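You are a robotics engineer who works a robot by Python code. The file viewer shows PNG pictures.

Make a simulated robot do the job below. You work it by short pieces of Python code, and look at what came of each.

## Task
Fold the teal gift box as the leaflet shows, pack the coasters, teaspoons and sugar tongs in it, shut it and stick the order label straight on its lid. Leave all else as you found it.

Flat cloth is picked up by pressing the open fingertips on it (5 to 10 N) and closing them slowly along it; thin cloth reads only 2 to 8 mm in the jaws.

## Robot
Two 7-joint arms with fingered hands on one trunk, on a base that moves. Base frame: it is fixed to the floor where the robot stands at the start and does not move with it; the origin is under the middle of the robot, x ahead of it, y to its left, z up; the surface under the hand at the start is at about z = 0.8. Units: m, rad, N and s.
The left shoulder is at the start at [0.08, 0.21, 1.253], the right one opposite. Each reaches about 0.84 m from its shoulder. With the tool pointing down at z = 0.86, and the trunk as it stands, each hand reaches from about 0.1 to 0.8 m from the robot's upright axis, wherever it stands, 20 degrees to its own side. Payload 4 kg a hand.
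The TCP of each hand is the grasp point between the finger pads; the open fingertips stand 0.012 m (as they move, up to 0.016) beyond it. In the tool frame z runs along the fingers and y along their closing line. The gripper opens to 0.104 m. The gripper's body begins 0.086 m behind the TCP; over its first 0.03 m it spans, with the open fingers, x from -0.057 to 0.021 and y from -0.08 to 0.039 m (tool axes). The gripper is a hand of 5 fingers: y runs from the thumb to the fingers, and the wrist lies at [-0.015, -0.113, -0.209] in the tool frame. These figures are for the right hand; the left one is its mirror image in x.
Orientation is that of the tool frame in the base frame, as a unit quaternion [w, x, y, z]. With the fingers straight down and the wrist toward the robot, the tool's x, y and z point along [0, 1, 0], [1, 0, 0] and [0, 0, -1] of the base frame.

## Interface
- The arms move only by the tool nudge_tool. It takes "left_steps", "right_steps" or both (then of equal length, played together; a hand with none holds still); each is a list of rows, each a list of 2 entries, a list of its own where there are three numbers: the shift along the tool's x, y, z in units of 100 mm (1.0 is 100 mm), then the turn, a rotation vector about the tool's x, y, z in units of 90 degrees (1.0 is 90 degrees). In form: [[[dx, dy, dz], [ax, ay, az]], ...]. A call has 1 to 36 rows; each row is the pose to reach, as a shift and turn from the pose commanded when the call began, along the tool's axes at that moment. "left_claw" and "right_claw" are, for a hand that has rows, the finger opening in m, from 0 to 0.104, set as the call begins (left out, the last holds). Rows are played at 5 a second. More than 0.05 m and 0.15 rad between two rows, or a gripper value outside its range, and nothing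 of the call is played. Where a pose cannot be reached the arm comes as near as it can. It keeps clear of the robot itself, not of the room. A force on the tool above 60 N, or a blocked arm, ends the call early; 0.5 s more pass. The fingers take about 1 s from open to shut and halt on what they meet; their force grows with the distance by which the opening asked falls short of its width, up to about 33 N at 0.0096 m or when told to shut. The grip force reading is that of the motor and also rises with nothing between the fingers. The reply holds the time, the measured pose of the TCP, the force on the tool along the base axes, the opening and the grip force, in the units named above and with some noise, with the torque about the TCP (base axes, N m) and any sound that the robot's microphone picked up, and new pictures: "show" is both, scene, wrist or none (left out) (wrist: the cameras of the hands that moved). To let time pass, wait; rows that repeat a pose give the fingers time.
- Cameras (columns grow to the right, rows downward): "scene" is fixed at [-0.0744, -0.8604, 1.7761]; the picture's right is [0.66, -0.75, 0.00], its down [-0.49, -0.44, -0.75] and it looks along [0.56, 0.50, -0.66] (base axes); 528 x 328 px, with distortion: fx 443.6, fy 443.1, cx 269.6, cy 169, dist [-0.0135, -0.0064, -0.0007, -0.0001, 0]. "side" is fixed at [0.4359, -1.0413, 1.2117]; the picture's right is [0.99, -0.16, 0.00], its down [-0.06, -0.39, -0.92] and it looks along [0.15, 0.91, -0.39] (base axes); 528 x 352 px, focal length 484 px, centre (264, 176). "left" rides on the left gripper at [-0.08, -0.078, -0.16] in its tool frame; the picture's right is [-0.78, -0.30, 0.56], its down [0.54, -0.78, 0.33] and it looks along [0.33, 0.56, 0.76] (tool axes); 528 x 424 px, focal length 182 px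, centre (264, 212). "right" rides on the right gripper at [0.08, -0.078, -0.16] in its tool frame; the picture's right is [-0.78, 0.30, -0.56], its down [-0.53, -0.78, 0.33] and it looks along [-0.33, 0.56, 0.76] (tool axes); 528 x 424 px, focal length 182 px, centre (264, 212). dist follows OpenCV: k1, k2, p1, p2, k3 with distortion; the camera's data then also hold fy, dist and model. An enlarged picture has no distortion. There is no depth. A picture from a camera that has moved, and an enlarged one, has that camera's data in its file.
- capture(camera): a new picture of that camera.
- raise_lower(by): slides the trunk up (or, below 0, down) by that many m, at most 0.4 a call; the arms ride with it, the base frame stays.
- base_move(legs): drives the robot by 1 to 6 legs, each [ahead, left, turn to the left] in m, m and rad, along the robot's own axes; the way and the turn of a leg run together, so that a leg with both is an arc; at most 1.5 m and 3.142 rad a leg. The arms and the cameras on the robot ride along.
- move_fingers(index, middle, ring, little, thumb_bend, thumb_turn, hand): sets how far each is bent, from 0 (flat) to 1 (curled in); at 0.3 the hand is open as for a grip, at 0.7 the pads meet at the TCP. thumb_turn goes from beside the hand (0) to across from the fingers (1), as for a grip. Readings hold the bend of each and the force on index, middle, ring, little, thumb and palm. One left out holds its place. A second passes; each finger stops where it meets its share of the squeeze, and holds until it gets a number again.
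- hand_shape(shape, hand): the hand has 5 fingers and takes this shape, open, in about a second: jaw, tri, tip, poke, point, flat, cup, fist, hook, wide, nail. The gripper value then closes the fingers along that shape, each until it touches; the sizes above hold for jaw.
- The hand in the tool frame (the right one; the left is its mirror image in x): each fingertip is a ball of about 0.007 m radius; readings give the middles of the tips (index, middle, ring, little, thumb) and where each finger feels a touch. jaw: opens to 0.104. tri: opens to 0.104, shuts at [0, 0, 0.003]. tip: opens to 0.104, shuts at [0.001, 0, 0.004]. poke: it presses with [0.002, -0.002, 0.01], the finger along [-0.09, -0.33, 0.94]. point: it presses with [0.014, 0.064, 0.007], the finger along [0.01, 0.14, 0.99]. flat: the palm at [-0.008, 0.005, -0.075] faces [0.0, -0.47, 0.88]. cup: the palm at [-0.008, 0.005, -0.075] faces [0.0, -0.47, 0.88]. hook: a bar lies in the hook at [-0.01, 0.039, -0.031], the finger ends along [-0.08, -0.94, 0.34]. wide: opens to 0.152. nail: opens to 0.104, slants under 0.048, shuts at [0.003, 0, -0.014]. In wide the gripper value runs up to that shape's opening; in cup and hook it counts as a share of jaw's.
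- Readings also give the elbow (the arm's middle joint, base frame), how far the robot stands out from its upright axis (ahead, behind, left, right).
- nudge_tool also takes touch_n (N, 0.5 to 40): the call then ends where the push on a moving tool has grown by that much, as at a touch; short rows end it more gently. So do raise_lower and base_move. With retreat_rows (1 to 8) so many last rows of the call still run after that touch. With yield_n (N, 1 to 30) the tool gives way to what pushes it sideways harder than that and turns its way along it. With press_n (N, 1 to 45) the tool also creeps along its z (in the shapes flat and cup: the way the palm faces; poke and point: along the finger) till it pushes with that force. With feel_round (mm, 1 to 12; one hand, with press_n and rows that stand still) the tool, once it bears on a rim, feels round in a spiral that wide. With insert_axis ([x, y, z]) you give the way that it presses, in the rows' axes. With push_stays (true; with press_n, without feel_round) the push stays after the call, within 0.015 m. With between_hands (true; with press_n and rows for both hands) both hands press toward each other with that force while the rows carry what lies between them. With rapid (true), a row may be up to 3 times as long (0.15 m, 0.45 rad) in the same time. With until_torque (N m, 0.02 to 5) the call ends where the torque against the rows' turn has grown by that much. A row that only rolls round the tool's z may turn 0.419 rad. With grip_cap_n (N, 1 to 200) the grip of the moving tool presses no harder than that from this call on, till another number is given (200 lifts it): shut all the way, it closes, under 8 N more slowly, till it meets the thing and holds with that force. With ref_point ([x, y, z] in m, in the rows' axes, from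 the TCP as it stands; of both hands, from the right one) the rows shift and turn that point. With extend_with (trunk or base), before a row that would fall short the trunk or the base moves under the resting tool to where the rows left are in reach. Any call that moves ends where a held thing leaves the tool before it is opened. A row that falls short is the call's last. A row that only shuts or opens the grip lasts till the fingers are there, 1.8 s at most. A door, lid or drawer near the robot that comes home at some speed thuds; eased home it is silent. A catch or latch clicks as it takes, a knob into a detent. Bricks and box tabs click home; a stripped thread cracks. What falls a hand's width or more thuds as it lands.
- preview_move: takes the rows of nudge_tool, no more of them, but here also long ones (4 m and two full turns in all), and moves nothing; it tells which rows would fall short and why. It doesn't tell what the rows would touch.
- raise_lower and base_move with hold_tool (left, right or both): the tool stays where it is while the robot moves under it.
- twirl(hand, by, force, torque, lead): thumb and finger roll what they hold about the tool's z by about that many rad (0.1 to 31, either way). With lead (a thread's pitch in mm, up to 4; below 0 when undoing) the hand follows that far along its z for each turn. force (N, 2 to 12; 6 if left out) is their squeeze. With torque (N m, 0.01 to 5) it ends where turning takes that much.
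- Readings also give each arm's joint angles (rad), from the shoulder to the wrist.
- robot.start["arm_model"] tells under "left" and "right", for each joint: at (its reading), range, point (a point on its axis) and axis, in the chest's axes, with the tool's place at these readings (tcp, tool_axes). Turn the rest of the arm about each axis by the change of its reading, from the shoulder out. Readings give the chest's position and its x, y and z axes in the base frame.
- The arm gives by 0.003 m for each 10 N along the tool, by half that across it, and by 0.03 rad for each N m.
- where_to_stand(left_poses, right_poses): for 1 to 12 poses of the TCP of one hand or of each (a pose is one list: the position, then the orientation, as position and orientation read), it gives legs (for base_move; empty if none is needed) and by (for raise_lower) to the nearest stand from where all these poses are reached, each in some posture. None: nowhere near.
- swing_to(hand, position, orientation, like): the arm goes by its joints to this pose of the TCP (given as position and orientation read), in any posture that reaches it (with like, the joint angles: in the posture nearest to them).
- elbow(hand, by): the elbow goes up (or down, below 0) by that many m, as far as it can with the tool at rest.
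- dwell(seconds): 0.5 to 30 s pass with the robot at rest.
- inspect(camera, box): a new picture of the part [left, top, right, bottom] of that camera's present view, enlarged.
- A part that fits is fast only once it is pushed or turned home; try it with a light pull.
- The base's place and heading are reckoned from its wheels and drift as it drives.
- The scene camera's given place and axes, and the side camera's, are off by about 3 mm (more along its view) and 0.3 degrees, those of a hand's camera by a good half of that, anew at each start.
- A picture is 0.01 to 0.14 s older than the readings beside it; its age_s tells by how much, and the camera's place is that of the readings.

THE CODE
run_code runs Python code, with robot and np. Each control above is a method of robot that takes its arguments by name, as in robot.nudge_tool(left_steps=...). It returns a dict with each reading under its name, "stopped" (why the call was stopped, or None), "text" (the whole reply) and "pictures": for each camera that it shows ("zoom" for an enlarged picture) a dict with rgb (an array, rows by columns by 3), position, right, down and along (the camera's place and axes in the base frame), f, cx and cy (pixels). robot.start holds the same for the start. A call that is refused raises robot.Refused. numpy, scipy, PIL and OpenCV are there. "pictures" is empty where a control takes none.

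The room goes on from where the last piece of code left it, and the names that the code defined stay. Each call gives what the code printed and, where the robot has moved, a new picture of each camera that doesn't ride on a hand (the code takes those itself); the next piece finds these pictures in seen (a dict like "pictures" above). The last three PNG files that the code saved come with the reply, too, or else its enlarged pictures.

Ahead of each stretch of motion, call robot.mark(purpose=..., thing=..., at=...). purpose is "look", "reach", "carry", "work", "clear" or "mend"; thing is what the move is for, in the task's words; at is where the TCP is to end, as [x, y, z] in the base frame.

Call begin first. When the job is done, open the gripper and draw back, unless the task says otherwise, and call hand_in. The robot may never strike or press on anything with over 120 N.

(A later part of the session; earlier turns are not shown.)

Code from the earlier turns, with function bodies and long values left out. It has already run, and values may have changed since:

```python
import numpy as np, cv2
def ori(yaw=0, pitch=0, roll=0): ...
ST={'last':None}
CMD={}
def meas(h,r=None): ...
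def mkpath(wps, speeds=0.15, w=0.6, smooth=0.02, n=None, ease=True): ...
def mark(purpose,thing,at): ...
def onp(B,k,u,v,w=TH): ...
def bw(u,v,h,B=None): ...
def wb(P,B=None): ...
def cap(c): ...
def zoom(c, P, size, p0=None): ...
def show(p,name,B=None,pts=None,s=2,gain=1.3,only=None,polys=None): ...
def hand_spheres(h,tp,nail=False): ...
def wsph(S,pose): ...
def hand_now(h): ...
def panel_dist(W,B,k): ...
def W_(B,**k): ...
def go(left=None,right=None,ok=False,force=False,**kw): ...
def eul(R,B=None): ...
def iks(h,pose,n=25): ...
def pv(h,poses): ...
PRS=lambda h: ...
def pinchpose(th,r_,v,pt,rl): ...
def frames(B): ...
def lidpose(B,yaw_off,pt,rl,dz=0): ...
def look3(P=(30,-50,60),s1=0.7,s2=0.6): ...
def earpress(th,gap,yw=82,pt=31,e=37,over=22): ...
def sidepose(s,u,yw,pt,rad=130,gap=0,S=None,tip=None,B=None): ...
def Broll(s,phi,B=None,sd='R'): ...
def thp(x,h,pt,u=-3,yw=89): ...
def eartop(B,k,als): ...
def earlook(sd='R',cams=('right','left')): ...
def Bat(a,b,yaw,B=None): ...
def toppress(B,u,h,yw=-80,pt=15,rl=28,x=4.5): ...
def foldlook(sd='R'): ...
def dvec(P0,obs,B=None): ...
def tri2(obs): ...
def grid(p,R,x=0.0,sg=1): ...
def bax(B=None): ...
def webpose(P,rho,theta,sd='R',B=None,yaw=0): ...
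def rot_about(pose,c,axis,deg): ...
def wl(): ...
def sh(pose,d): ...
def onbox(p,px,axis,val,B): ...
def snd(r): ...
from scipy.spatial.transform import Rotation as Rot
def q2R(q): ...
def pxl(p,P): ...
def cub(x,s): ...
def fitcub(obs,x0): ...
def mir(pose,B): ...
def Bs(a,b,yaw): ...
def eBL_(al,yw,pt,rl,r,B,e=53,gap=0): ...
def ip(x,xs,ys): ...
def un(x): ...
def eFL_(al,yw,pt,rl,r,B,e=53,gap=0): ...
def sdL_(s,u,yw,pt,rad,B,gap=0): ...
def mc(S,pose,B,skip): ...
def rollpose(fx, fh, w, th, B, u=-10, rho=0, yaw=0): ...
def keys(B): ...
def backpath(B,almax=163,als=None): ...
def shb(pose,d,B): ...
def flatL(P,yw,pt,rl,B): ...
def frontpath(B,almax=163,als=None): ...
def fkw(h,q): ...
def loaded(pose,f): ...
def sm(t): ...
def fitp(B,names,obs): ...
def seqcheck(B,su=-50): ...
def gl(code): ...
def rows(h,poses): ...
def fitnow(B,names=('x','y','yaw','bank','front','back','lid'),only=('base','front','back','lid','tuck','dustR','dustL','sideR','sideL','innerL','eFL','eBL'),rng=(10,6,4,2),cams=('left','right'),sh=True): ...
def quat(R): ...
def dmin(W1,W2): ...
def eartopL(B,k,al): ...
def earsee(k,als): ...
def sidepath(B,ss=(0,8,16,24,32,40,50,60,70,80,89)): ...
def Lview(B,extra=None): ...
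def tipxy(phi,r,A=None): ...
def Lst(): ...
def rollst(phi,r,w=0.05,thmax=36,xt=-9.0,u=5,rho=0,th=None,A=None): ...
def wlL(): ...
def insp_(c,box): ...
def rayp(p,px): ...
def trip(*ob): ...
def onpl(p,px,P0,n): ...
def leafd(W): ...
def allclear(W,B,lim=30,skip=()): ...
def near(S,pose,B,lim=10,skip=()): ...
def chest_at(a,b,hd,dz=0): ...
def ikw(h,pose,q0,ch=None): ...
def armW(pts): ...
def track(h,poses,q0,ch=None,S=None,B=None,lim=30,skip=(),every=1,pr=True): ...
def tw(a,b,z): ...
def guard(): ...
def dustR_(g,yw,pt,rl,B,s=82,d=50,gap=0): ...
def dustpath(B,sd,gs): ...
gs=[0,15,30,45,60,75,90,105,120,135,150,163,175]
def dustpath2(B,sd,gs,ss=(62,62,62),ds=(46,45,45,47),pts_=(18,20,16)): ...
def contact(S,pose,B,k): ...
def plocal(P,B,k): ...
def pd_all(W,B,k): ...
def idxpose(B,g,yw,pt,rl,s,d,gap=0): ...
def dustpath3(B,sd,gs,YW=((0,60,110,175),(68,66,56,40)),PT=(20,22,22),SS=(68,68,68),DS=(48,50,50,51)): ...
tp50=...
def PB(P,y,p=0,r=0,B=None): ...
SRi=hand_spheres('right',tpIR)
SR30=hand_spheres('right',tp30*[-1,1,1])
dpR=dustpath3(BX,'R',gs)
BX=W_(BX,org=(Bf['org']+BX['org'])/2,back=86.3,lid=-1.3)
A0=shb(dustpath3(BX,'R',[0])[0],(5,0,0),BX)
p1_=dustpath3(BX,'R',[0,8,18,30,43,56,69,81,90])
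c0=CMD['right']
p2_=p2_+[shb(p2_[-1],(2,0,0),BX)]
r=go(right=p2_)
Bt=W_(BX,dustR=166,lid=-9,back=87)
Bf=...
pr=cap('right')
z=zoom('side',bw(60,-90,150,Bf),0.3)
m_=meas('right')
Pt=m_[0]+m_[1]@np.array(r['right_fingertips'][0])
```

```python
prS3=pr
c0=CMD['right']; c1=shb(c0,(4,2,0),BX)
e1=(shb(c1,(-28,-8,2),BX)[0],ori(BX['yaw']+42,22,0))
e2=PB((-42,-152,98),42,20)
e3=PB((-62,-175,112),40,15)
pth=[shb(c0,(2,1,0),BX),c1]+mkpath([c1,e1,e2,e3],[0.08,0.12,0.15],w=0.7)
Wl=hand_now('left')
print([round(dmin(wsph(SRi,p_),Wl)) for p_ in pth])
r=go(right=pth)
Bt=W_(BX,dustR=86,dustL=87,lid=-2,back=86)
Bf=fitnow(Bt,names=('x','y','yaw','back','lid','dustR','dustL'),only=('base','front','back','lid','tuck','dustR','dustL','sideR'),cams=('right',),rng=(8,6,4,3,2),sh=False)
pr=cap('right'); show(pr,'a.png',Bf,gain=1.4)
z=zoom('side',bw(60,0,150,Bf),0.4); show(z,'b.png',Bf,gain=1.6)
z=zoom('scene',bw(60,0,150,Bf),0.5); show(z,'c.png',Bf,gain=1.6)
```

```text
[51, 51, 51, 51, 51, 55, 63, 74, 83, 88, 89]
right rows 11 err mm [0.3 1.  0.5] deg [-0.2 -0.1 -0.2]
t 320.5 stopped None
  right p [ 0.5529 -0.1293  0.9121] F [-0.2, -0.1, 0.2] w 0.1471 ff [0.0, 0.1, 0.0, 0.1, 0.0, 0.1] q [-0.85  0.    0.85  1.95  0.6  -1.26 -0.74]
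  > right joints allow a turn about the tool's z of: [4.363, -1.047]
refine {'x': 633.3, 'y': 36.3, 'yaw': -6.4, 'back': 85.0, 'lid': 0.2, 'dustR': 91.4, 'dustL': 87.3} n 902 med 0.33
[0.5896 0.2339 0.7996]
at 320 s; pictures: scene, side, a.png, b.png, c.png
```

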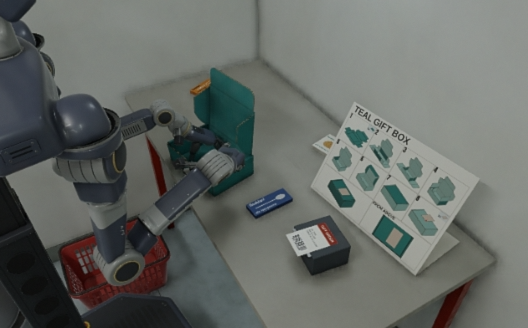

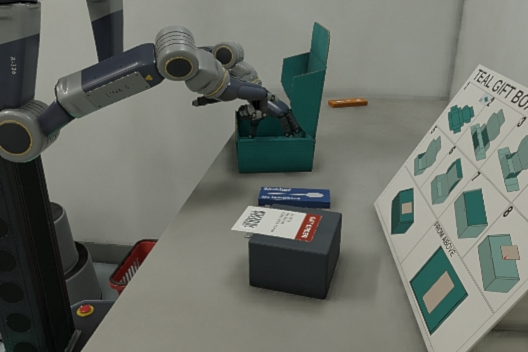

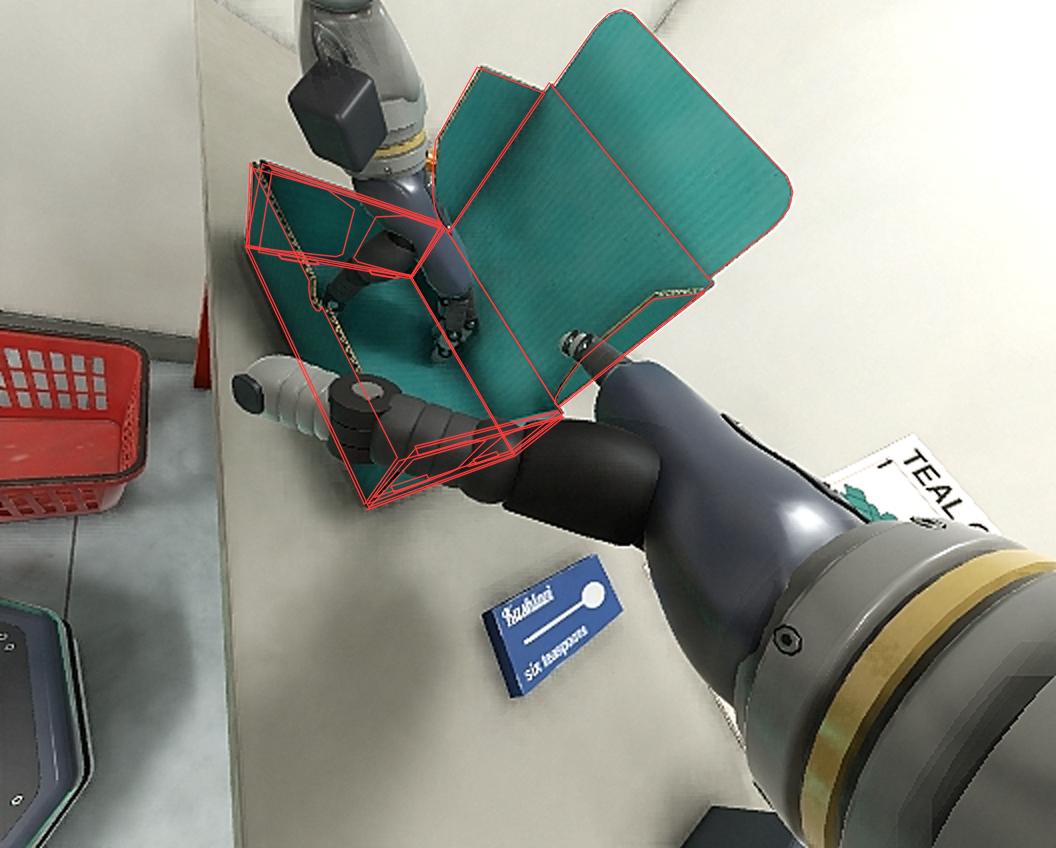

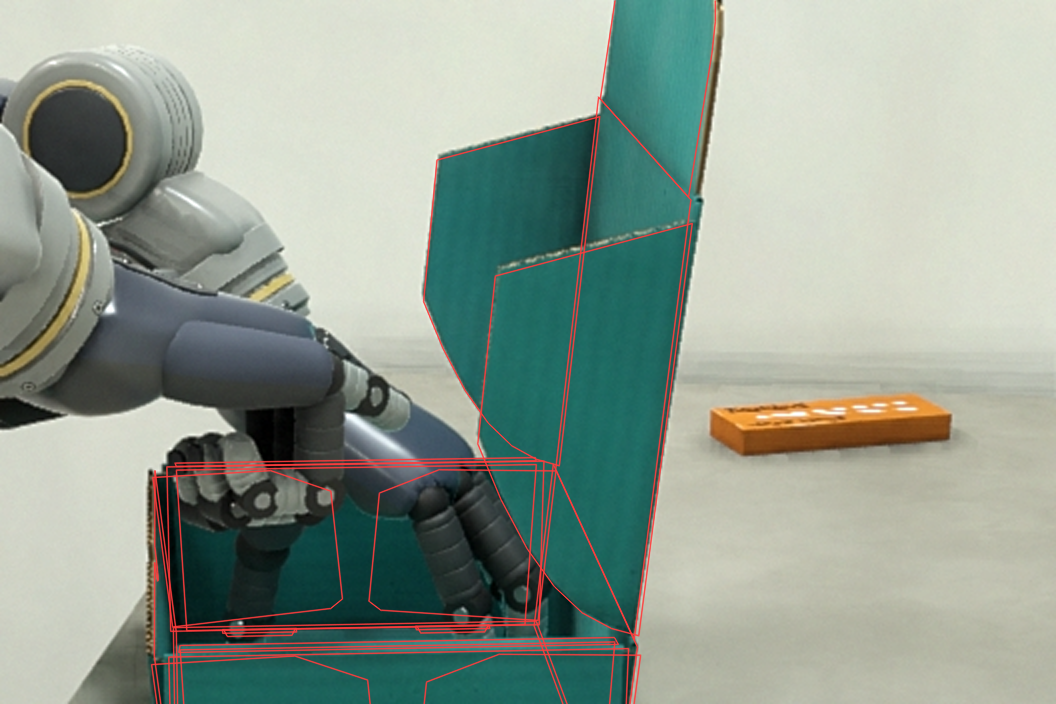

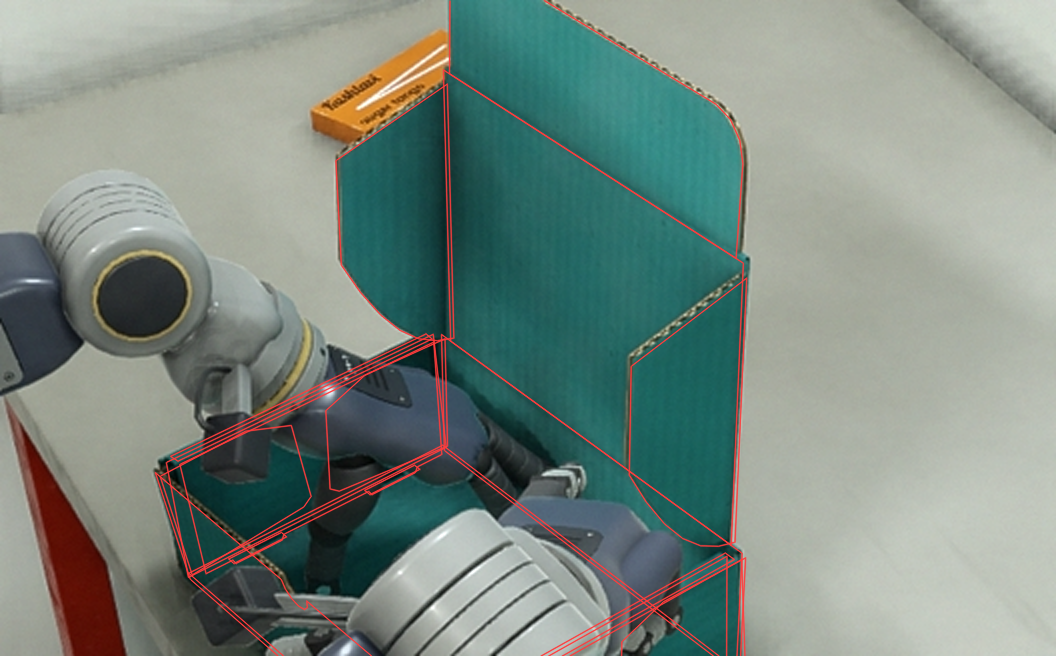

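```python
BX=W_(BX,org=(Bf['org']+BX['org'])/2,yaw=-6.43,back=85.3,lid=-0.2,tuck=0,dustR=90,dustL=87)
Bf=fitnow(BX,names=('back','lid','tuck'),only=('back','lid','tuck','dustL','dustR'),cams=('right','left'),rng=(6,4,3,2),sh=False)
Ub,Vb,Hb=[np.array(bw(*e,BX))-np.array(bw(0,0,0,BX)) for e in ((1000,0,0),(0,1000,0),(0,0,1000))]
def RV(deg): return Rot.from_rotvec(-np.radians(deg)*Vb).as_matrix()   # top toward the robot
def RU(deg): return Rot.from_rotvec(np.radians(deg)*Ub).as_matrix()
print(np.round(RV(30)@ori(BX['yaw'],0,0)-ori(BX['yaw'],30,0),3).max())
def tuckpin(B,g,p,v0=-35,d=45,rho=22,press=0):
    th=B['back']-90+B['lid']+g
    Bg=W_(B,tuck=g)
    P=onp(Bg,'tuck',307+d,v0,1.25)
    hin=onp(B,'lid',152,v0,1.25); dirn=un(hin-P)
    R=RV(th)@RU(rho)@ori(B['yaw'],p-th,0)
    return (P+dirn*press/1000-R@np.array([0,0,0.0035]),R)
tpc=np.array([[0.006,0.008,0.004],[-0.011,0.008,0.004],[-0.027,0.009,0],[-0.042,0.011,-0.012],[0,-0.009,0.003]])
SRc=hand_spheres('right',tpc)
sched=[(0,25,0),(3,34,1),(8,43,2),(15,51,3),(24,60,4),(35,67,4),(47,71,3),(60,73,2),(75,74,1),(90,75,0),(100,76,0),(106,76,0)]
tp_=[tuckpin(BX,g,p,press=pr_) for g,p,pr_ in sched]
Wl=hand_now('left')
for (g,p,_),q_ in zip(sched,tp_):
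    print(g,np.round(wb(q_[0],BX)),np.round(eul(q_[1],BX)),near(SRc,q_,W_(BX,tuck=g),lim=25),'hh',round(dmin(wsph(SRc,q_),Wl)))
qR_=np.array(ST['last']['right_joint angles'])
c0=CMD['right']; T0=tp_[0]
th0=BX['back']-90+BX['lid']
Tup=(T0[0]+0.045*Hb-0.004*Ub,T0[1])
ap_=mkpath([c0,PB((-50,-150,200),30,18,0),(bw(10,-75,335,BX),Tup[1]),Tup,T0],[0.25,0.25,0.15,0.07],w=0.7)
o=track('right',ap_+tp_,qR_,S=SR30,B=BX,lim=15,every=1)
```

```text
refine {'back': 86.2, 'lid': -2.1, 'tuck': 1.9} n 543 med 0.25
[0.5899 0.2341 0.7996]
-0.0
0 [101. -36. 276.] [-12.  23.  24.] tuck:-6(little) hh 129
3 [ 98. -36. 276.] [-15.  31.  26.] tuck:-7(little) hh 103
8 [ 94. -36. 275.] [-18.  39.  29.] tuck:-8(little) hh 79
15 [ 88. -36. 274.] [-21.  47.  33.] tuck:-8(little) hh 53
24 [ 81. -36. 271.] [-25.  55.  38.] tuck:-8(little) hh 23
35 [ 73. -36. 267.] [-29.  62.  44.] tuck:-7(little) hh 7
47 [ 65. -36. 262.] [-27.  67.  45.] tuck:-6(little) hh 7
60 [ 58. -36. 254.] [-20.  71.  40.] tuck:-3(little) hh 13
75 [ 53. -36. 244.] [-5. 74. 27.] tuck:-0(index) hh -1
90 [ 51. -36. 233.] [15. 75.  7.] tuck:-1(thumb) hh -11
100 [ 51. -36. 225.] [29. 76. -8.] tuck:-4(thumb) hh -14
106 [ 51. -36. 220.] [ 37.  75. -16.] tuck:-7(thumb) hh -14
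[0.566 0.052 0.919] [-0.85  0.03  0.85  1.96  0.58 -1.28 -0.72]  
[0.569 0.063 0.952] [-0.87  0.08  0.83  2.03  0.47 -1.32 -0.6 ]  
[0.573 0.077 0.993] [-0.89  0.18  0.8   2.11  0.32 -1.38 -0.45]  
[0.58  0.093 1.025] [-0.93  0.28  0.77  2.13  0.18 -1.41 -0.3 ]  
[0.588 0.109 1.051] [-0.97  0.37  0.74  2.13  0.04 -1.41 -0.16]  
[0.596 0.126 1.076] [-1.01  0.46  0.72  2.11 -0.12 -1.4  -0.02]  
[0.605 0.143 1.103] [-1.06  0.57  0.68  2.08 -0.28 -1.4   0.12]  
[0.615 0.159 1.125] [-1.09  0.66  0.66  2.02 -0.42 -1.38  0.24]  
[0.633 0.176 1.131] [-1.08  0.72  0.64  1.93 -0.48 -1.33  0.3 ]  
[0.657 0.193 1.127] [-1.05  0.77  0.64  1.82 -0.49 -1.26  0.31]  
[0.678 0.209 1.122] [-1.01  0.81  0.63  1.71 -0.49 -1.2   0.33]  
[0.691 0.218 1.114] [-1.    0.82  0.64  1.64 -0.49 -1.15  0.34]  tuck:14(ring)
[0.694 0.219 1.101] [-1.    0.79  0.64  1.63 -0.48 -1.11  0.36]  tuck:7(little)
[0.695 0.219 1.088] [-1.    0.76  0.65  1.62 -0.47 -1.08  0.37]  tuck:4(little)
[0.696 0.22  1.078] [-1.01  0.74  0.66  1.61 -0.47 -1.05  0.38]  tuck:6(little)
[0.696 0.22  1.076] [-1.01  0.73  0.66  1.61 -0.46 -1.05  0.38]  tuck:6(little)
[0.696 0.22  1.076] [-1.01  0.73  0.66  1.61 -0.46 -1.05  0.38]  tuck:6(little)
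[0.693 0.219 1.075] [-1.07  0.62  0.67  1.65 -0.55 -0.86  0.51]  tuck:-1(little)
[0.689 0.218 1.075] [-1.15  0.51  0.69  1.66 -0.69 -0.66  0.69]  tuck:-7(little)
[0.683 0.217 1.073] [-1.24  0.43  0.76  1.65 -0.91 -0.48  0.93]  tuck:-7(middle)
[0.676 0.216 1.071] [-1.38  0.37  0.91  1.6  -1.48 -0.3   1.49]  tuck:-2(middle)
[0.669 0.214 1.067] [-1.28  0.26  0.75  1.56 -2.04 -0.34  2.12]  tuck:7(ring)
[0.661 0.212 1.062] [-1.14  0.19  0.59  1.53 -2.33 -0.38  2.45]  tuck:14(ring)
[0.655 0.211 1.054] [-1.03  0.14  0.49  1.51 -2.56 -0.39  2.67]  
[0.649 0.21  1.044] [-0.94  0.11  0.41  1.5  -2.8  -0.38  2.86]  
[0.647 0.209 1.032] [-0.43  0.09 -0.12  1.48 -2.84 -0.4   2.88] E0.005 
[0.647 0.209 1.025] [-0.06  0.1  -0.51  1.46 -2.84 -0.43  2.84] E0.003 
[0.647 0.209 1.02 ] [ 0.04  0.1  -0.62  1.45 -2.84 -0.43  2.81]
at 320 s; pictures: 1472_zoom.png, 1474_zoom.png
```

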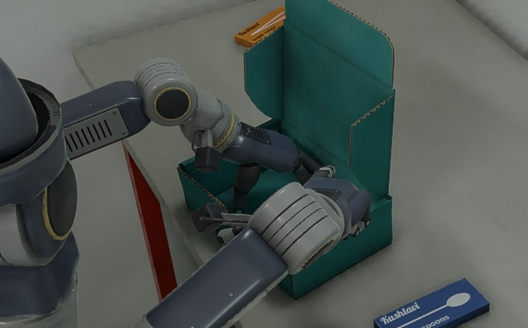

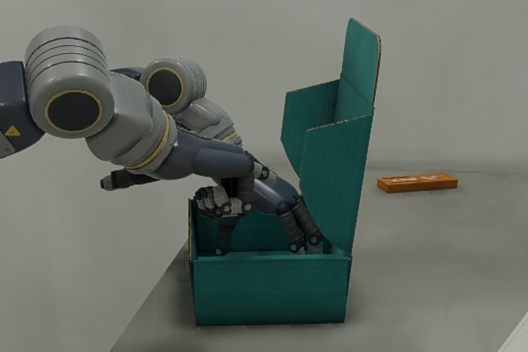

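```python
BX=W_(BX,back=85.8,lid=-1.2,tuck=0.5)
for rho in (0,10,20):
    sched=[(0,14,0),(3,23,1),(8,33,2),(15,42,3),(24,49,4),(35,53,4),(47,54,3),(60,54,2),(72,54,1),(82,54,0)]
    tp_=[tuckpin(BX,g,p,v0=-30,d=43,rho=rho,press=pr_) for g,p,pr_ in sched]
    print('rho',rho,[round(dmin(wsph(SRc,q_),Wl)) for q_ in tp_])
    T0=tp_[0]; Tup=(T0[0]+0.047*Hb-0.004*Ub,T0[1])
    ap_=mkpath([c0,PB((-50,-150,200),30,14,0),(bw(10,-75,335,BX),Tup[1]),Tup,T0],[0.25,0.25,0.15,0.07],w=0.7)
    o=track('right',ap_,qR_,pr=False)
    o=track('right',tp_,o[-1],S=SRc,B=BX,lim=15,skip=('tuck',))
```

```text
rho 0 [131, 103, 72, 42, 18, 3, -4, -9, -14, -19]
Traceback (most recent call last):
  File "code257", line 10, in <module>
    o=track('right',tp_,o[-1],S=SRc,B=BX,lim=15,skip=('tuck',))
  File "code217", line 20, in track
    q=np.array(q0,float); out=[]
ValueError: setting an array element with a sequence. The requested array has an inhomogeneous shape after 1 dimensions. The detected shape was (3,) + inhomogeneous part.
at 320 s; pictures: none, as the robot has not moved
```

```python
print([np.shape(x) for x in o[-1]], o[-1])
def qend(o):
    for x in o[-1]:
        if np.shape(x)==(7,): return np.array(x)
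for rho in (15,25,35):
    sched=[(0,14,0),(3,23,1),(8,33,2),(15,42,3),(24,49,4),(35,53,4),(47,54,3),(60,54,2),(72,54,1),(82,54,0)]
    tp_=[tuckpin(BX,g,p,v0=-35,d=43,rho=rho,press=pr_) for g,p,pr_ in sched]
    print('rho',rho,[round(dmin(wsph(SRc,q_),Wl)) for q_ in tp_])
    T0=tp_[0]; Tup=(T0[0]+0.047*Hb-0.004*Ub,T0[1])
    ap_=mkpath([c0,PB((-50,-150,200),30,14,0),(bw(10,-75,335,BX),Tup[1]),Tup,T0],[0.25,0.25,0.15,0.07],w=0.7)
    o=track('right',ap_,qR_,pr=False)
    o=track('right',tp_,qend(o),S=SRc,B=BX,lim=15,skip=('tuck',))
```

```text
[(7,), (), (7, 3)] (array([-0.91240195,  0.92987617,  0.48446566,  1.37147539, -0.67910245, -1.31954869,  0.2159819 ]), np.float64(3.146575759748889e-08), array([[ 0.1729196 , -0.18784631,  1.32451292],
       [ 0.1730499 , -0.18791978,  1.25451299],
       [ 0.22660121, -0.1393859 ,  1.20082474],
       [ 0.33745903, -0.02657507,  1.06132947],
       [ 0.405996  , -0.025783  ,  1.13139399],
       [ 0.57063077, -0.00167818,  1.24945368],
       [ 0.62470455, -0.00783141,  1.20539619]]))
rho 15 [155, 128, 97, 69, 47, 35, 32, 31, 28, 25]
[0.697 0.22  1.074] [-0.91  0.88  0.6   1.48 -0.48 -1.28  0.25]  
[0.695 0.22  1.074] [-0.97  0.76  0.59  1.57 -0.51 -1.12  0.32]  
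[0.691 0.219 1.073] [-1.03  0.62  0.58  1.64 -0.57 -0.92  0.44]  
[0.685 0.218 1.072] [-1.09  0.5   0.59  1.67 -0.68 -0.72  0.59]  
[0.678 0.216 1.07 ] [-1.14  0.4   0.62  1.67 -0.82 -0.56  0.77]  
[0.671 0.215 1.066] [-1.17  0.33  0.64  1.68 -0.91 -0.46  0.88]  
[0.664 0.213 1.061] [-1.17  0.28  0.63  1.7  -0.88 -0.41  0.85]  
[0.657 0.212 1.054] [-1.14  0.24  0.6   1.72 -0.81 -0.39  0.77]  
[0.653 0.211 1.047] [-1.12  0.21  0.58  1.72 -0.76 -0.37  0.7 ]  
[0.651 0.21  1.04 ] [-1.11  0.19  0.57  1.72 -0.75 -0.35  0.66]  
rho 25 [160, 137, 111, 84, 62, 54, 55, 57, 57, 51]
[0.698 0.22  1.074] [-0.91  0.85  0.67  1.53 -0.35 -1.25  0.28]  
[0.695 0.219 1.073] [-0.98  0.73  0.67  1.61 -0.37 -1.07  0.35]  
[0.691 0.218 1.073] [-1.06  0.6   0.68  1.67 -0.43 -0.86  0.46]  
[0.685 0.217 1.072] [-1.13  0.48  0.71  1.69 -0.52 -0.64  0.6 ]  
[0.679 0.216 1.07 ] [-1.2   0.39  0.75  1.69 -0.62 -0.45  0.73]  
[0.671 0.214 1.066] [-1.2   0.31  0.75  1.69 -0.62 -0.33  0.75]  
[0.664 0.212 1.061] [-1.09  0.24  0.64  1.71 -0.44 -0.28  0.6 ]  
[0.658 0.211 1.054] [-0.92  0.19  0.46  1.72 -0.19 -0.26  0.35]  
[0.653 0.21  1.047] [-0.78  0.16  0.33  1.72  0.   -0.26  0.12]  
[0.651 0.21  1.04 ] [-0.71  0.15  0.26  1.72  0.1  -0.27 -0.04]  
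rho 35 [160, 142, 112, 82, 63, 59, 69, 75, 69, 63]
[0.698 0.219 1.073] [-0.92  0.82  0.76  1.57 -0.21 -1.2   0.31]  
[0.695 0.219 1.073] [-1.    0.7   0.77  1.64 -0.23 -1.02  0.38]  
[0.691 0.218 1.073] [-1.1   0.58  0.79  1.69 -0.28 -0.79  0.48]  
[0.685 0.217 1.072] [-1.18  0.46  0.83  1.7  -0.34 -0.56  0.58]  
[0.679 0.215 1.069] [-1.23  0.37  0.85  1.69 -0.36 -0.36  0.63]  
[0.671 0.214 1.066] [-1.13  0.27  0.74  1.68 -0.21 -0.23  0.54]  
[0.664 0.212 1.061] [-0.76  0.19  0.35  1.68  0.18 -0.19  0.21]  
[0.658 0.211 1.054] [-0.38  0.17 -0.03  1.68  0.67 -0.22 -0.29]  
[0.654 0.21  1.046] [-0.23  0.17 -0.15  1.68  0.89 -0.3  -0.59]  
[0.651 0.209 1.04 ] [-0.2   0.17 -0.18  1.68  0.93 -0.35 -0.72]
at 320 s; pictures: none, as the robot has not moved
```

```python
RHO,V0,DP=20,-42,43
sched=[(0,14,0),(3,23,1),(8,33,2),(15,42,3),(24,49,4),(35,53,4),(47,54,3),(60,54,2),(72,54,1),(82,54,0)]
tp_=[tuckpin(BX,g,p,v0=V0,d=DP,rho=RHO,press=pr_) for g,p,pr_ in sched]
T0=tp_[0]; Tup=(T0[0]+0.055*Hb-0.002*Ub,T0[1])
ap_=mkpath([c0,PB((-58,-150,200),28,13,4),(bw(20,-75,345,BX),Tup[1]),Tup,T0],[0.25,0.25,0.15,0.07],w=0.7)
tp36=tp50.copy(); tp36[:4,1]-=0.007; tp36[4,1]+=0.007; SR36=hand_spheres('right',tp36*[-1,1,1])
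for p_ in ap_: print(np.round(wb(p_[0],BX)),near(SR36,p_,BX,lim=22),'|',near(SRi,p_,BX,lim=22),round(dmin(wsph(SR36,p_),Wl)))
print(pv('right',ap_+tp_))
```

```text
[ -61. -173.  119.]  |  114
[ -60. -164.  151.]  | dustR:20(index) 110
[ -55. -151.  193.]  |  107
[ -42. -135.  228.]  |  109
[ -25. -119.  260.]  |  111
[  -8. -102.  292.]  |  124
[  9. -86. 323.]  |  139
[ 30. -72. 339.]  |  144
[ 56. -61. 338.]  |  150
[ 81. -51. 332.]  |  158
[ 98. -44. 324.]  |  163
[101. -43. 312.] tuck:17(ring) |  160
[102. -43. 298.] tuck:13(little) | tuck:16(little) 156
[102. -43. 285.] tuck:12(little) | tuck:3(little) 152
[102. -43. 276.] tuck:13(little) | tuck:-5(little) 149
[102. -43. 274.] tuck:14(little) | tuck:-7(little) 148
['every row is in reach']
at 320 s; pictures: scene, side
```

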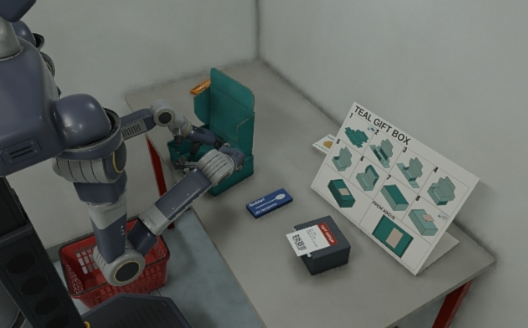

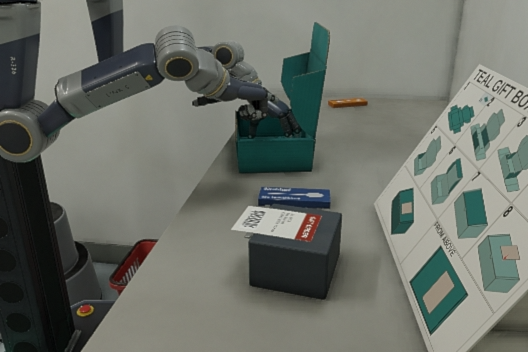

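```python
mark('reach','teal gift box: tuck flap',list(np.round(T0[0],3)))
r=go(right=ap_,right_claw=0.036)
print(r['right_fingertips'])
z=zoom('side',T0[0],0.3); show(z,'a.png',BX,gain=1.4)
pr=cap('right'); show(pr,'b.png',BX)
```

```text
right rows 16 err mm [-0.8 -1.3 -0.2] deg [ 0.1 -0.  -0.1]
t 324.9 stopped None
  right p [ 0.7297 -0.0191  1.0735] F [-0.1, -0.1, 0.3] w 0.0352 ff [0.0, 0.0, 0.0, 0.1, 0.0, 0.0] q [-0.9   0.85  0.64  1.54 -0.4  -1.28  0.26]
  > right joints allow a turn about the tool's z of: [2.269, -2.793]
[[0.0054, 0.0254, 0.0041], [-0.0114, 0.0247, 0.0045], [-0.0268, 0.0259, 0.0002], [-0.0429, 0.0272, -0.0122], [0.0005, -0.0254, 0.0024]]
at 325 s; pictures: scene, side, a.png, b.png
```

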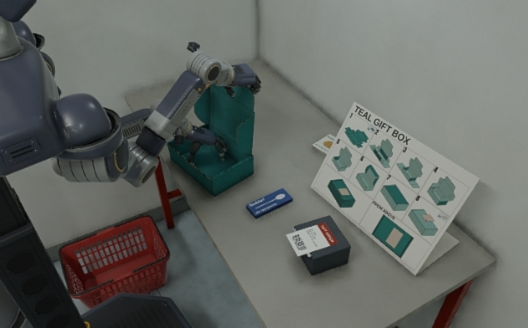

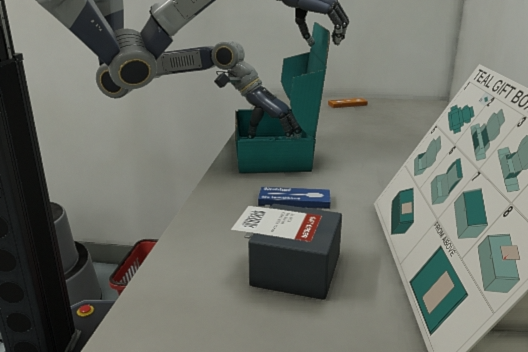

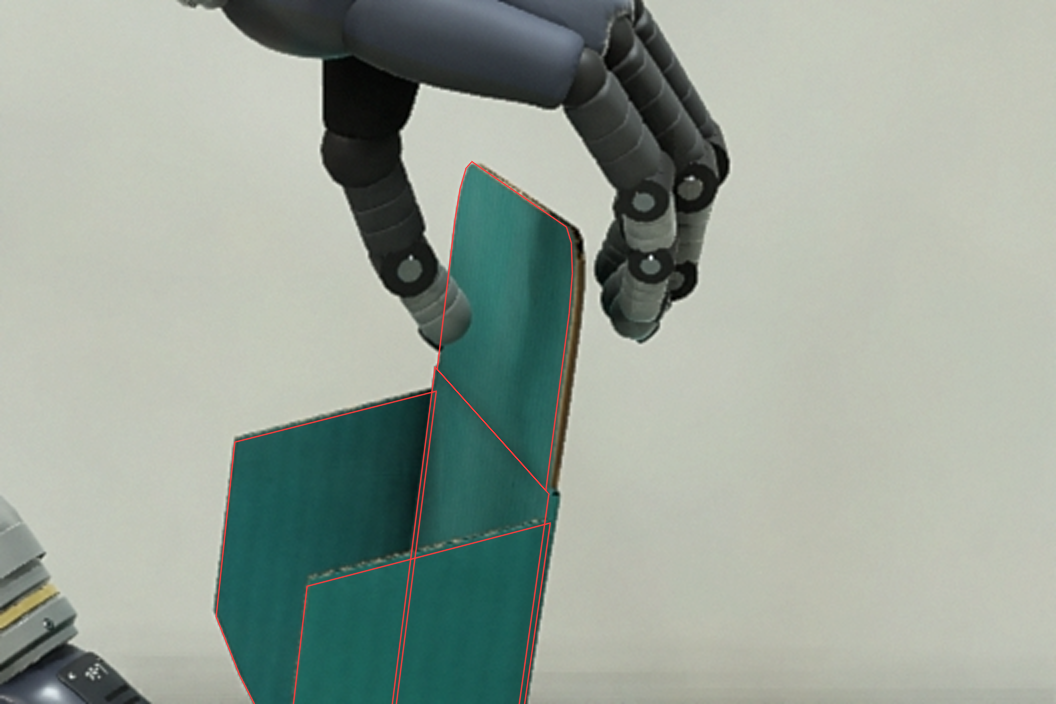

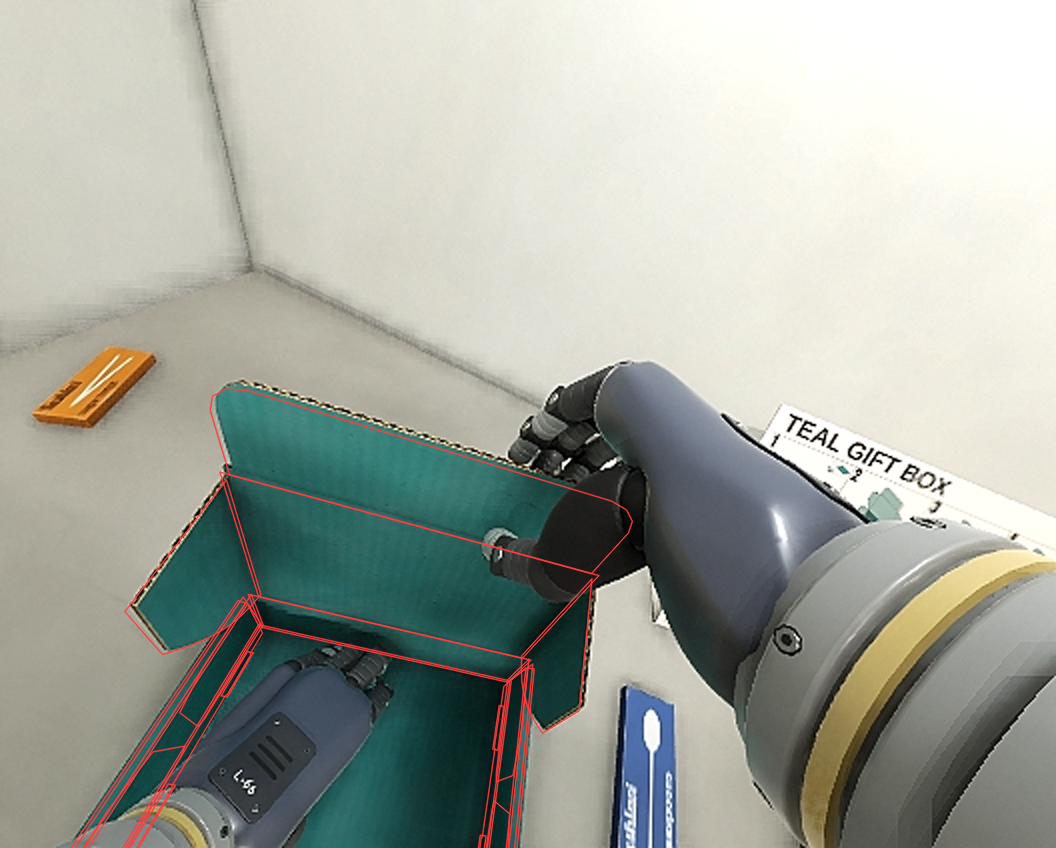

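```python
prT=pr
mark('work','teal gift box: fold tuck flap',list(np.round(tp_[-1][0],3)))
st=[tuckpin(BX,g,p,v0=V0,d=DP,rho=RHO,press=pr_) for g,p,pr_ in [(0,14,0)]*4+[(1,18,0.5),(3,25,1),(7,33,2),(12,40,3),(17,46,4),(21,50,4.5),(24,52,5)]]
r=go(right=st,right_claw=0.0)
print(r['right_fingertips'],r.get('right_touch'),r['right_moment'])
Bf=fitnow(W_(BX,tuck=18,lid=0),names=('back','lid','tuck'),only=('back','lid','tuck','dustL','dustR'),cams=('right',),rng=(14,10,8,6,4,3,2),sh=False)
z=zoom('side',bw(70,-40,230,BX),0.3); show(z,'a.png',Bf,gain=1.4)
pr=cap('right'); show(pr,'b.png',Bf)
```

```text
right rows 11 err mm [-2.2 -0.1 -0.3] deg [-0.5  0.1  1.2]
t 328.7 stopped None
  right p [ 0.7088 -0.0156  1.0691] F [-3.1, -3.0, 0.9] w 0.0001 ff [13.4, 9.3, 4.8, 11.6, 40.7, 0.0] q [-1.17  0.34  0.68  1.7  -0.78 -0.45  0.83]
  > right joints allow a turn about the tool's z of: [3.665, -0.175]
[[0.0059, 0.0028, 0.0026], [-0.0092, 0.003, 0.0038], [-0.0277, 0.0061, -0.0006], [-0.0423, 0.0124, -0.0109], [-0.0004, -0.0099, 0.0017]] [[0.0047, 0.0001, 0.001], [-0.0094, -0.0006, 0.0025], [-0.028, 0.0018, -0.0015], [-0.047, 0.0157, -0.031], [0.0002, -0.0044, 0.0045]] [-0.36, 0.41, 0.77]
refine {'back': 86.1, 'lid': -1.6, 'tuck': 31.6} n 425 med 0.43
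[0.5899 0.2341 0.7996]
at 329 s; pictures: scene, side, a.png, b.png
```

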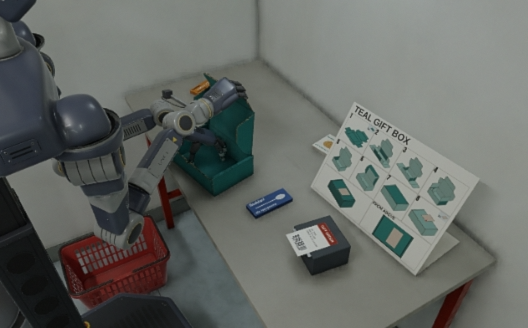

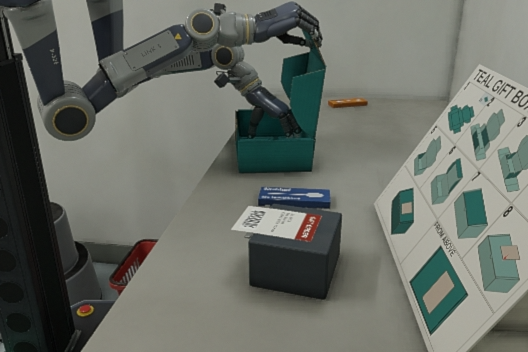

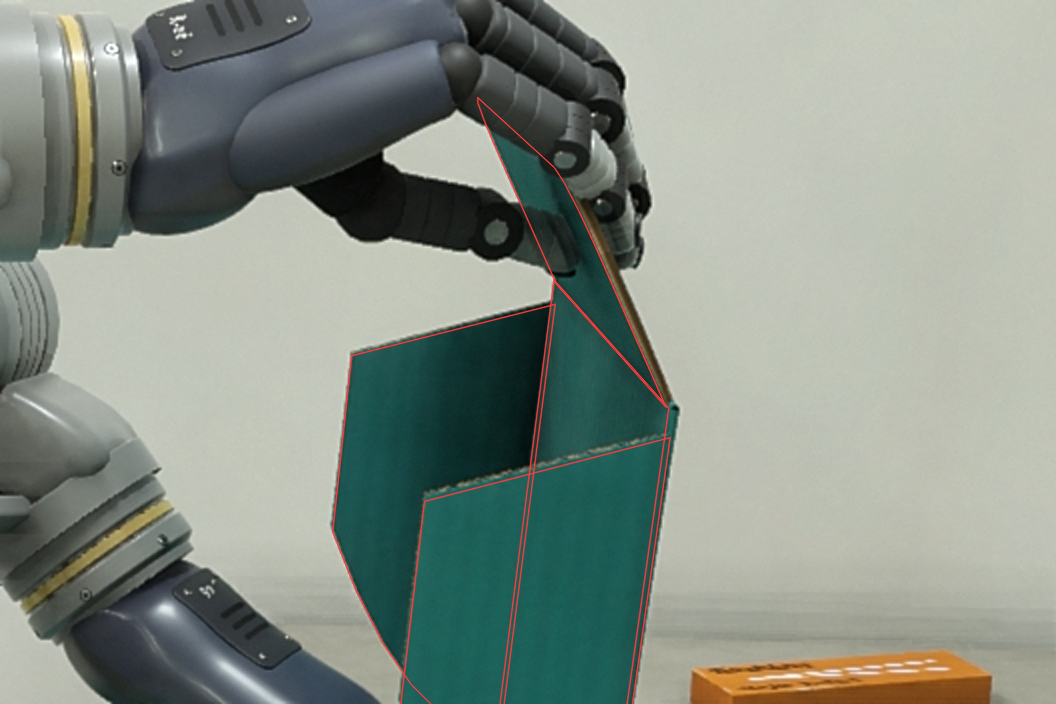

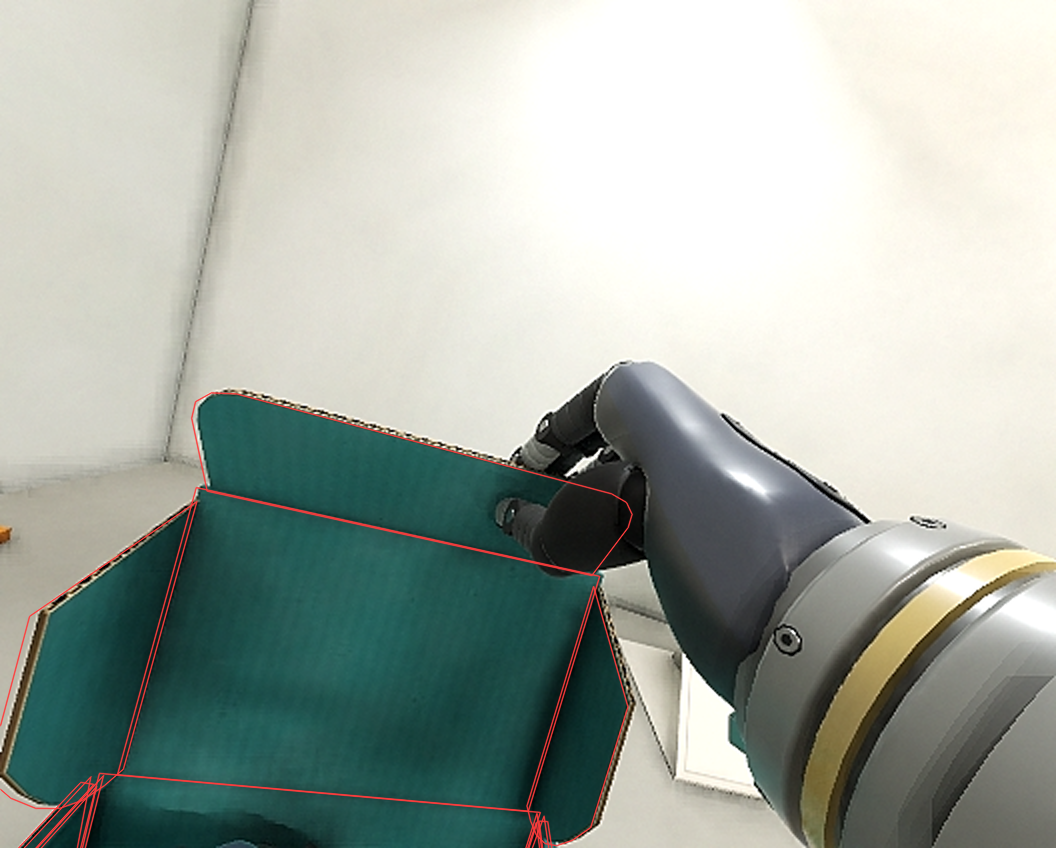

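```python
sA=[tuckpin(BX,g,p,v0=V0,d=DP,rho=RHO,press=pr_) for g,p,pr_ in [(29,53,4.5),(38,54,3.5),(48,54,2.5),(58,54,1.5),(66,54,1)]]
r=go(right=sA,grip_cap_n=9)
Bf=fitnow(W_(BX,tuck=70),names=('back','lid','tuck'),only=('back','lid','tuck','dustL','dustR'),cams=('right','left'),rng=(14,10,8,6,4,3,2),sh=False)
print(r['right_fingertips'],r.get('right_touch'),r['right_moment'])
z=zoom('side',bw(70,-40,230,BX),0.3); show(z,'a.png',Bf,gain=1.4)
def tuckpush(B,g,p,v0=-42,d=44,rho=20,ball=(0,0.027,0.0043),off=7.0):
    th=B['back']-90+B['lid']+g
    P=onp(W_(B,tuck=g),'tuck',307+d,v0,-off)
    R=RV(th)@RU(rho)@ori(B['yaw'],p-th,0)
    return (P-R@np.array(ball),R)
tp40=tp36.copy(); tp40[:4,1]+=0.002; tp40[4,1]-=0.002; SR40=hand_spheres('right',tp40*[-1,1,1])
for g in (70,80,90,100,104):
    q_=tuckpush(BX,g,53); print(g,np.round(wb(q_[0],BX)),near(SR40,q_,W_(BX,tuck=g),lim=25),round(dmin(wsph(SR40,q_),Wl)), np.round(panel_dist(wsph(SR40[SR40[:,4]==4],q_),W_(BX,tuck=g),'tuck')[0]))
```

```text
right rows 5 err mm [-5.2  0.1 10.5] deg [ 0.4 -1.   0.2]
t 330.3 stopped None
  right p [ 0.6823 -0.013   1.0611] F [-2.4, -0.5, 12.8] w 0.0002 ff [7.0, 5.8, 1.8, 0.0, 8.9, 0.0] q [-1.    0.17  0.5   1.77 -0.42 -0.3   0.49]
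  > right joints allow a turn about the tool's z of: [4.363, 0.0]
refine {'back': 87.0, 'lid': 3.7, 'tuck': 37.2} n 472 med 0.48
[0.5899 0.2341 0.7996]
[[0.0072, 0.0086, 0.0049], [-0.0113, 0.0054, 0.0051], [-0.0277, 0.0064, -0.0003], [-0.0414, 0.0111, -0.0126], [0.0022, -0.0045, 0.0008]] [[0.0069, 0.0048, 0.0029], [-0.0103, 0.0007, 0.004], [-0.0254, 0.0009, -0.0021], None, [0.001, 0.0008, 0.0028]] [-0.03, 0.0, 0.04]
70 [ 44. -45. 235.] tuck:-0(index) 50 35.0
80 [ 40. -47. 229.] tuck:-0(index) 47 31.0
90 [ 38. -48. 221.] tuck:-0(index) 40 28.0
100 [ 36. -49. 214.] tuck:-0(index) 32 25.0
104 [ 36. -50. 211.] tuck:-0(index) 29 24.0
at 330 s; pictures: scene, side, a.png
```

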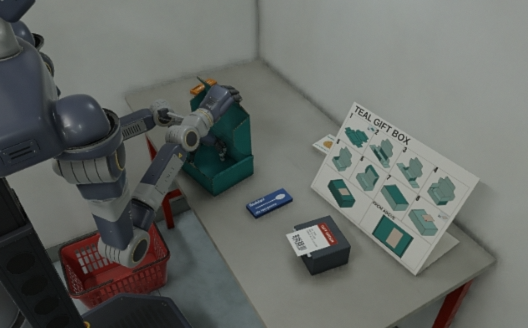

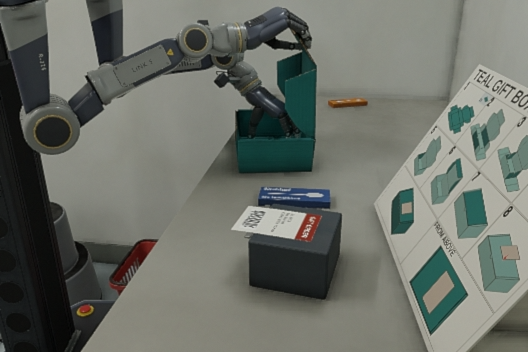

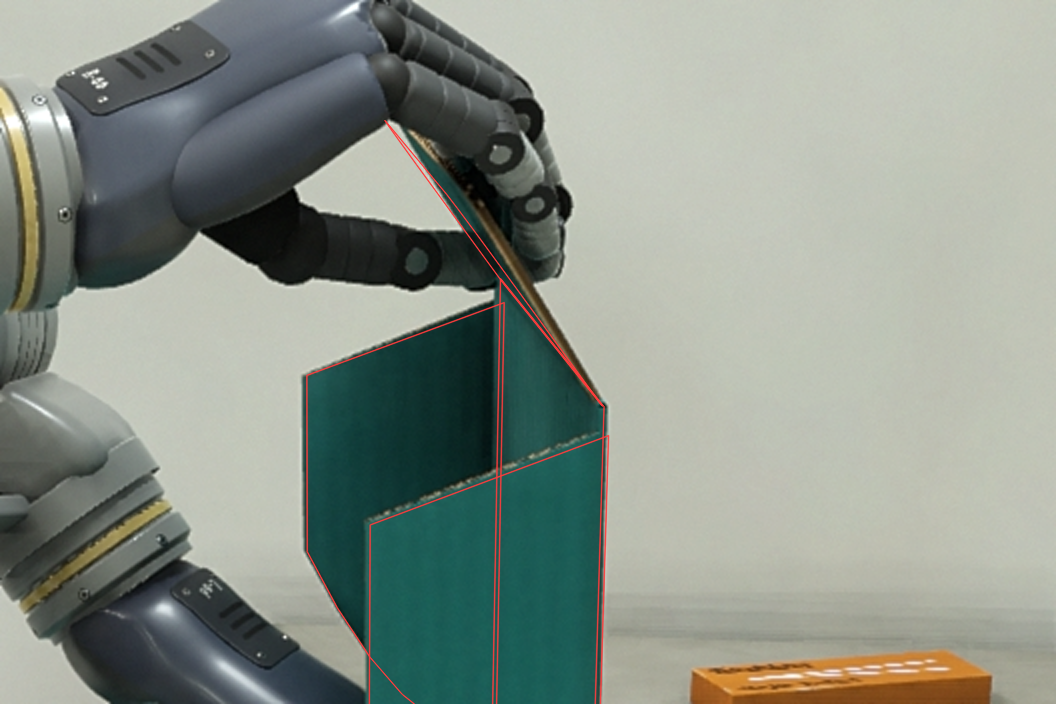

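```python
sA=[tuckpin(BX,g,p,v0=V0,d=DP,rho=RHO,press=pr_) for g,p,pr_ in [(68,55,1.5),(71,56,2),(74,57,2.5),(77,58,3),(77,58,3),(77,58,3)]]
print([round(dmin(wsph(SRc,q_),Wl)) for q_ in sA])
r=go(right=sA,grip_cap_n=20)
print(r['right_fingertips'],r.get('right_touch'),r['right_moment'],r.get('right_mean force'))
m_=meas('right'); print(np.round(wb(m_[0],BX)))
Bf=fitnow(W_(BX,tuck=66,lid=0),names=('back','lid','tuck'),only=('back','lid','tuck','dustL','dustR'),cams=('right','left'),rng=(14,10,8,6,4,3,2),sh=False)
z=zoom('side',bw(70,-40,230,BX),0.3); show(z,'a.png',Bf,gain=1.4)
pl=cap('left'); show(pl,'b.png',Bf)
```

```text
[47, 45, 44, 42, 42, 42]
right rows 6 err mm [-4.  -1.6 10.5] deg [ 0.3 -1.1  0.5]
t 332.0 stopped None
  right p [ 0.6801 -0.0142  1.053 ] F [-1.2, -3.7, 11.1] w 0.0018 ff [11.8, 13.3, 2.1, 0.0, 18.6, 0.0] q [-1.05  0.13  0.56  1.74 -0.57 -0.17  0.59]
  > right joints allow a turn about the tool's z of: [0.0, 0.0]
[[0.0088, 0.0076, 0.0042], [-0.0061, 0.0049, 0.0052], [-0.0272, 0.0047, -0.0012], [-0.0434, 0.0087, -0.0123], [0.0037, -0.0058, 0.0007]] [[0.0089, 0.0029, 0.0038], [-0.0056, 0.0013, 0.0036], [-0.0262, -0.0012, -0.0018], None, [0.0026, -0.0001, 0.0022]] [-0.01, -0.08, 0.0] [-2.11, -3.18, 12.52]
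[ 52. -45. 253.]
refine {'back': 86.3, 'lid': 3.6, 'tuck': 52.4} n 532 med 0.3
[0.5899 0.2341 0.7996]
at 332 s; pictures: scene, side, a.png, b.png
```

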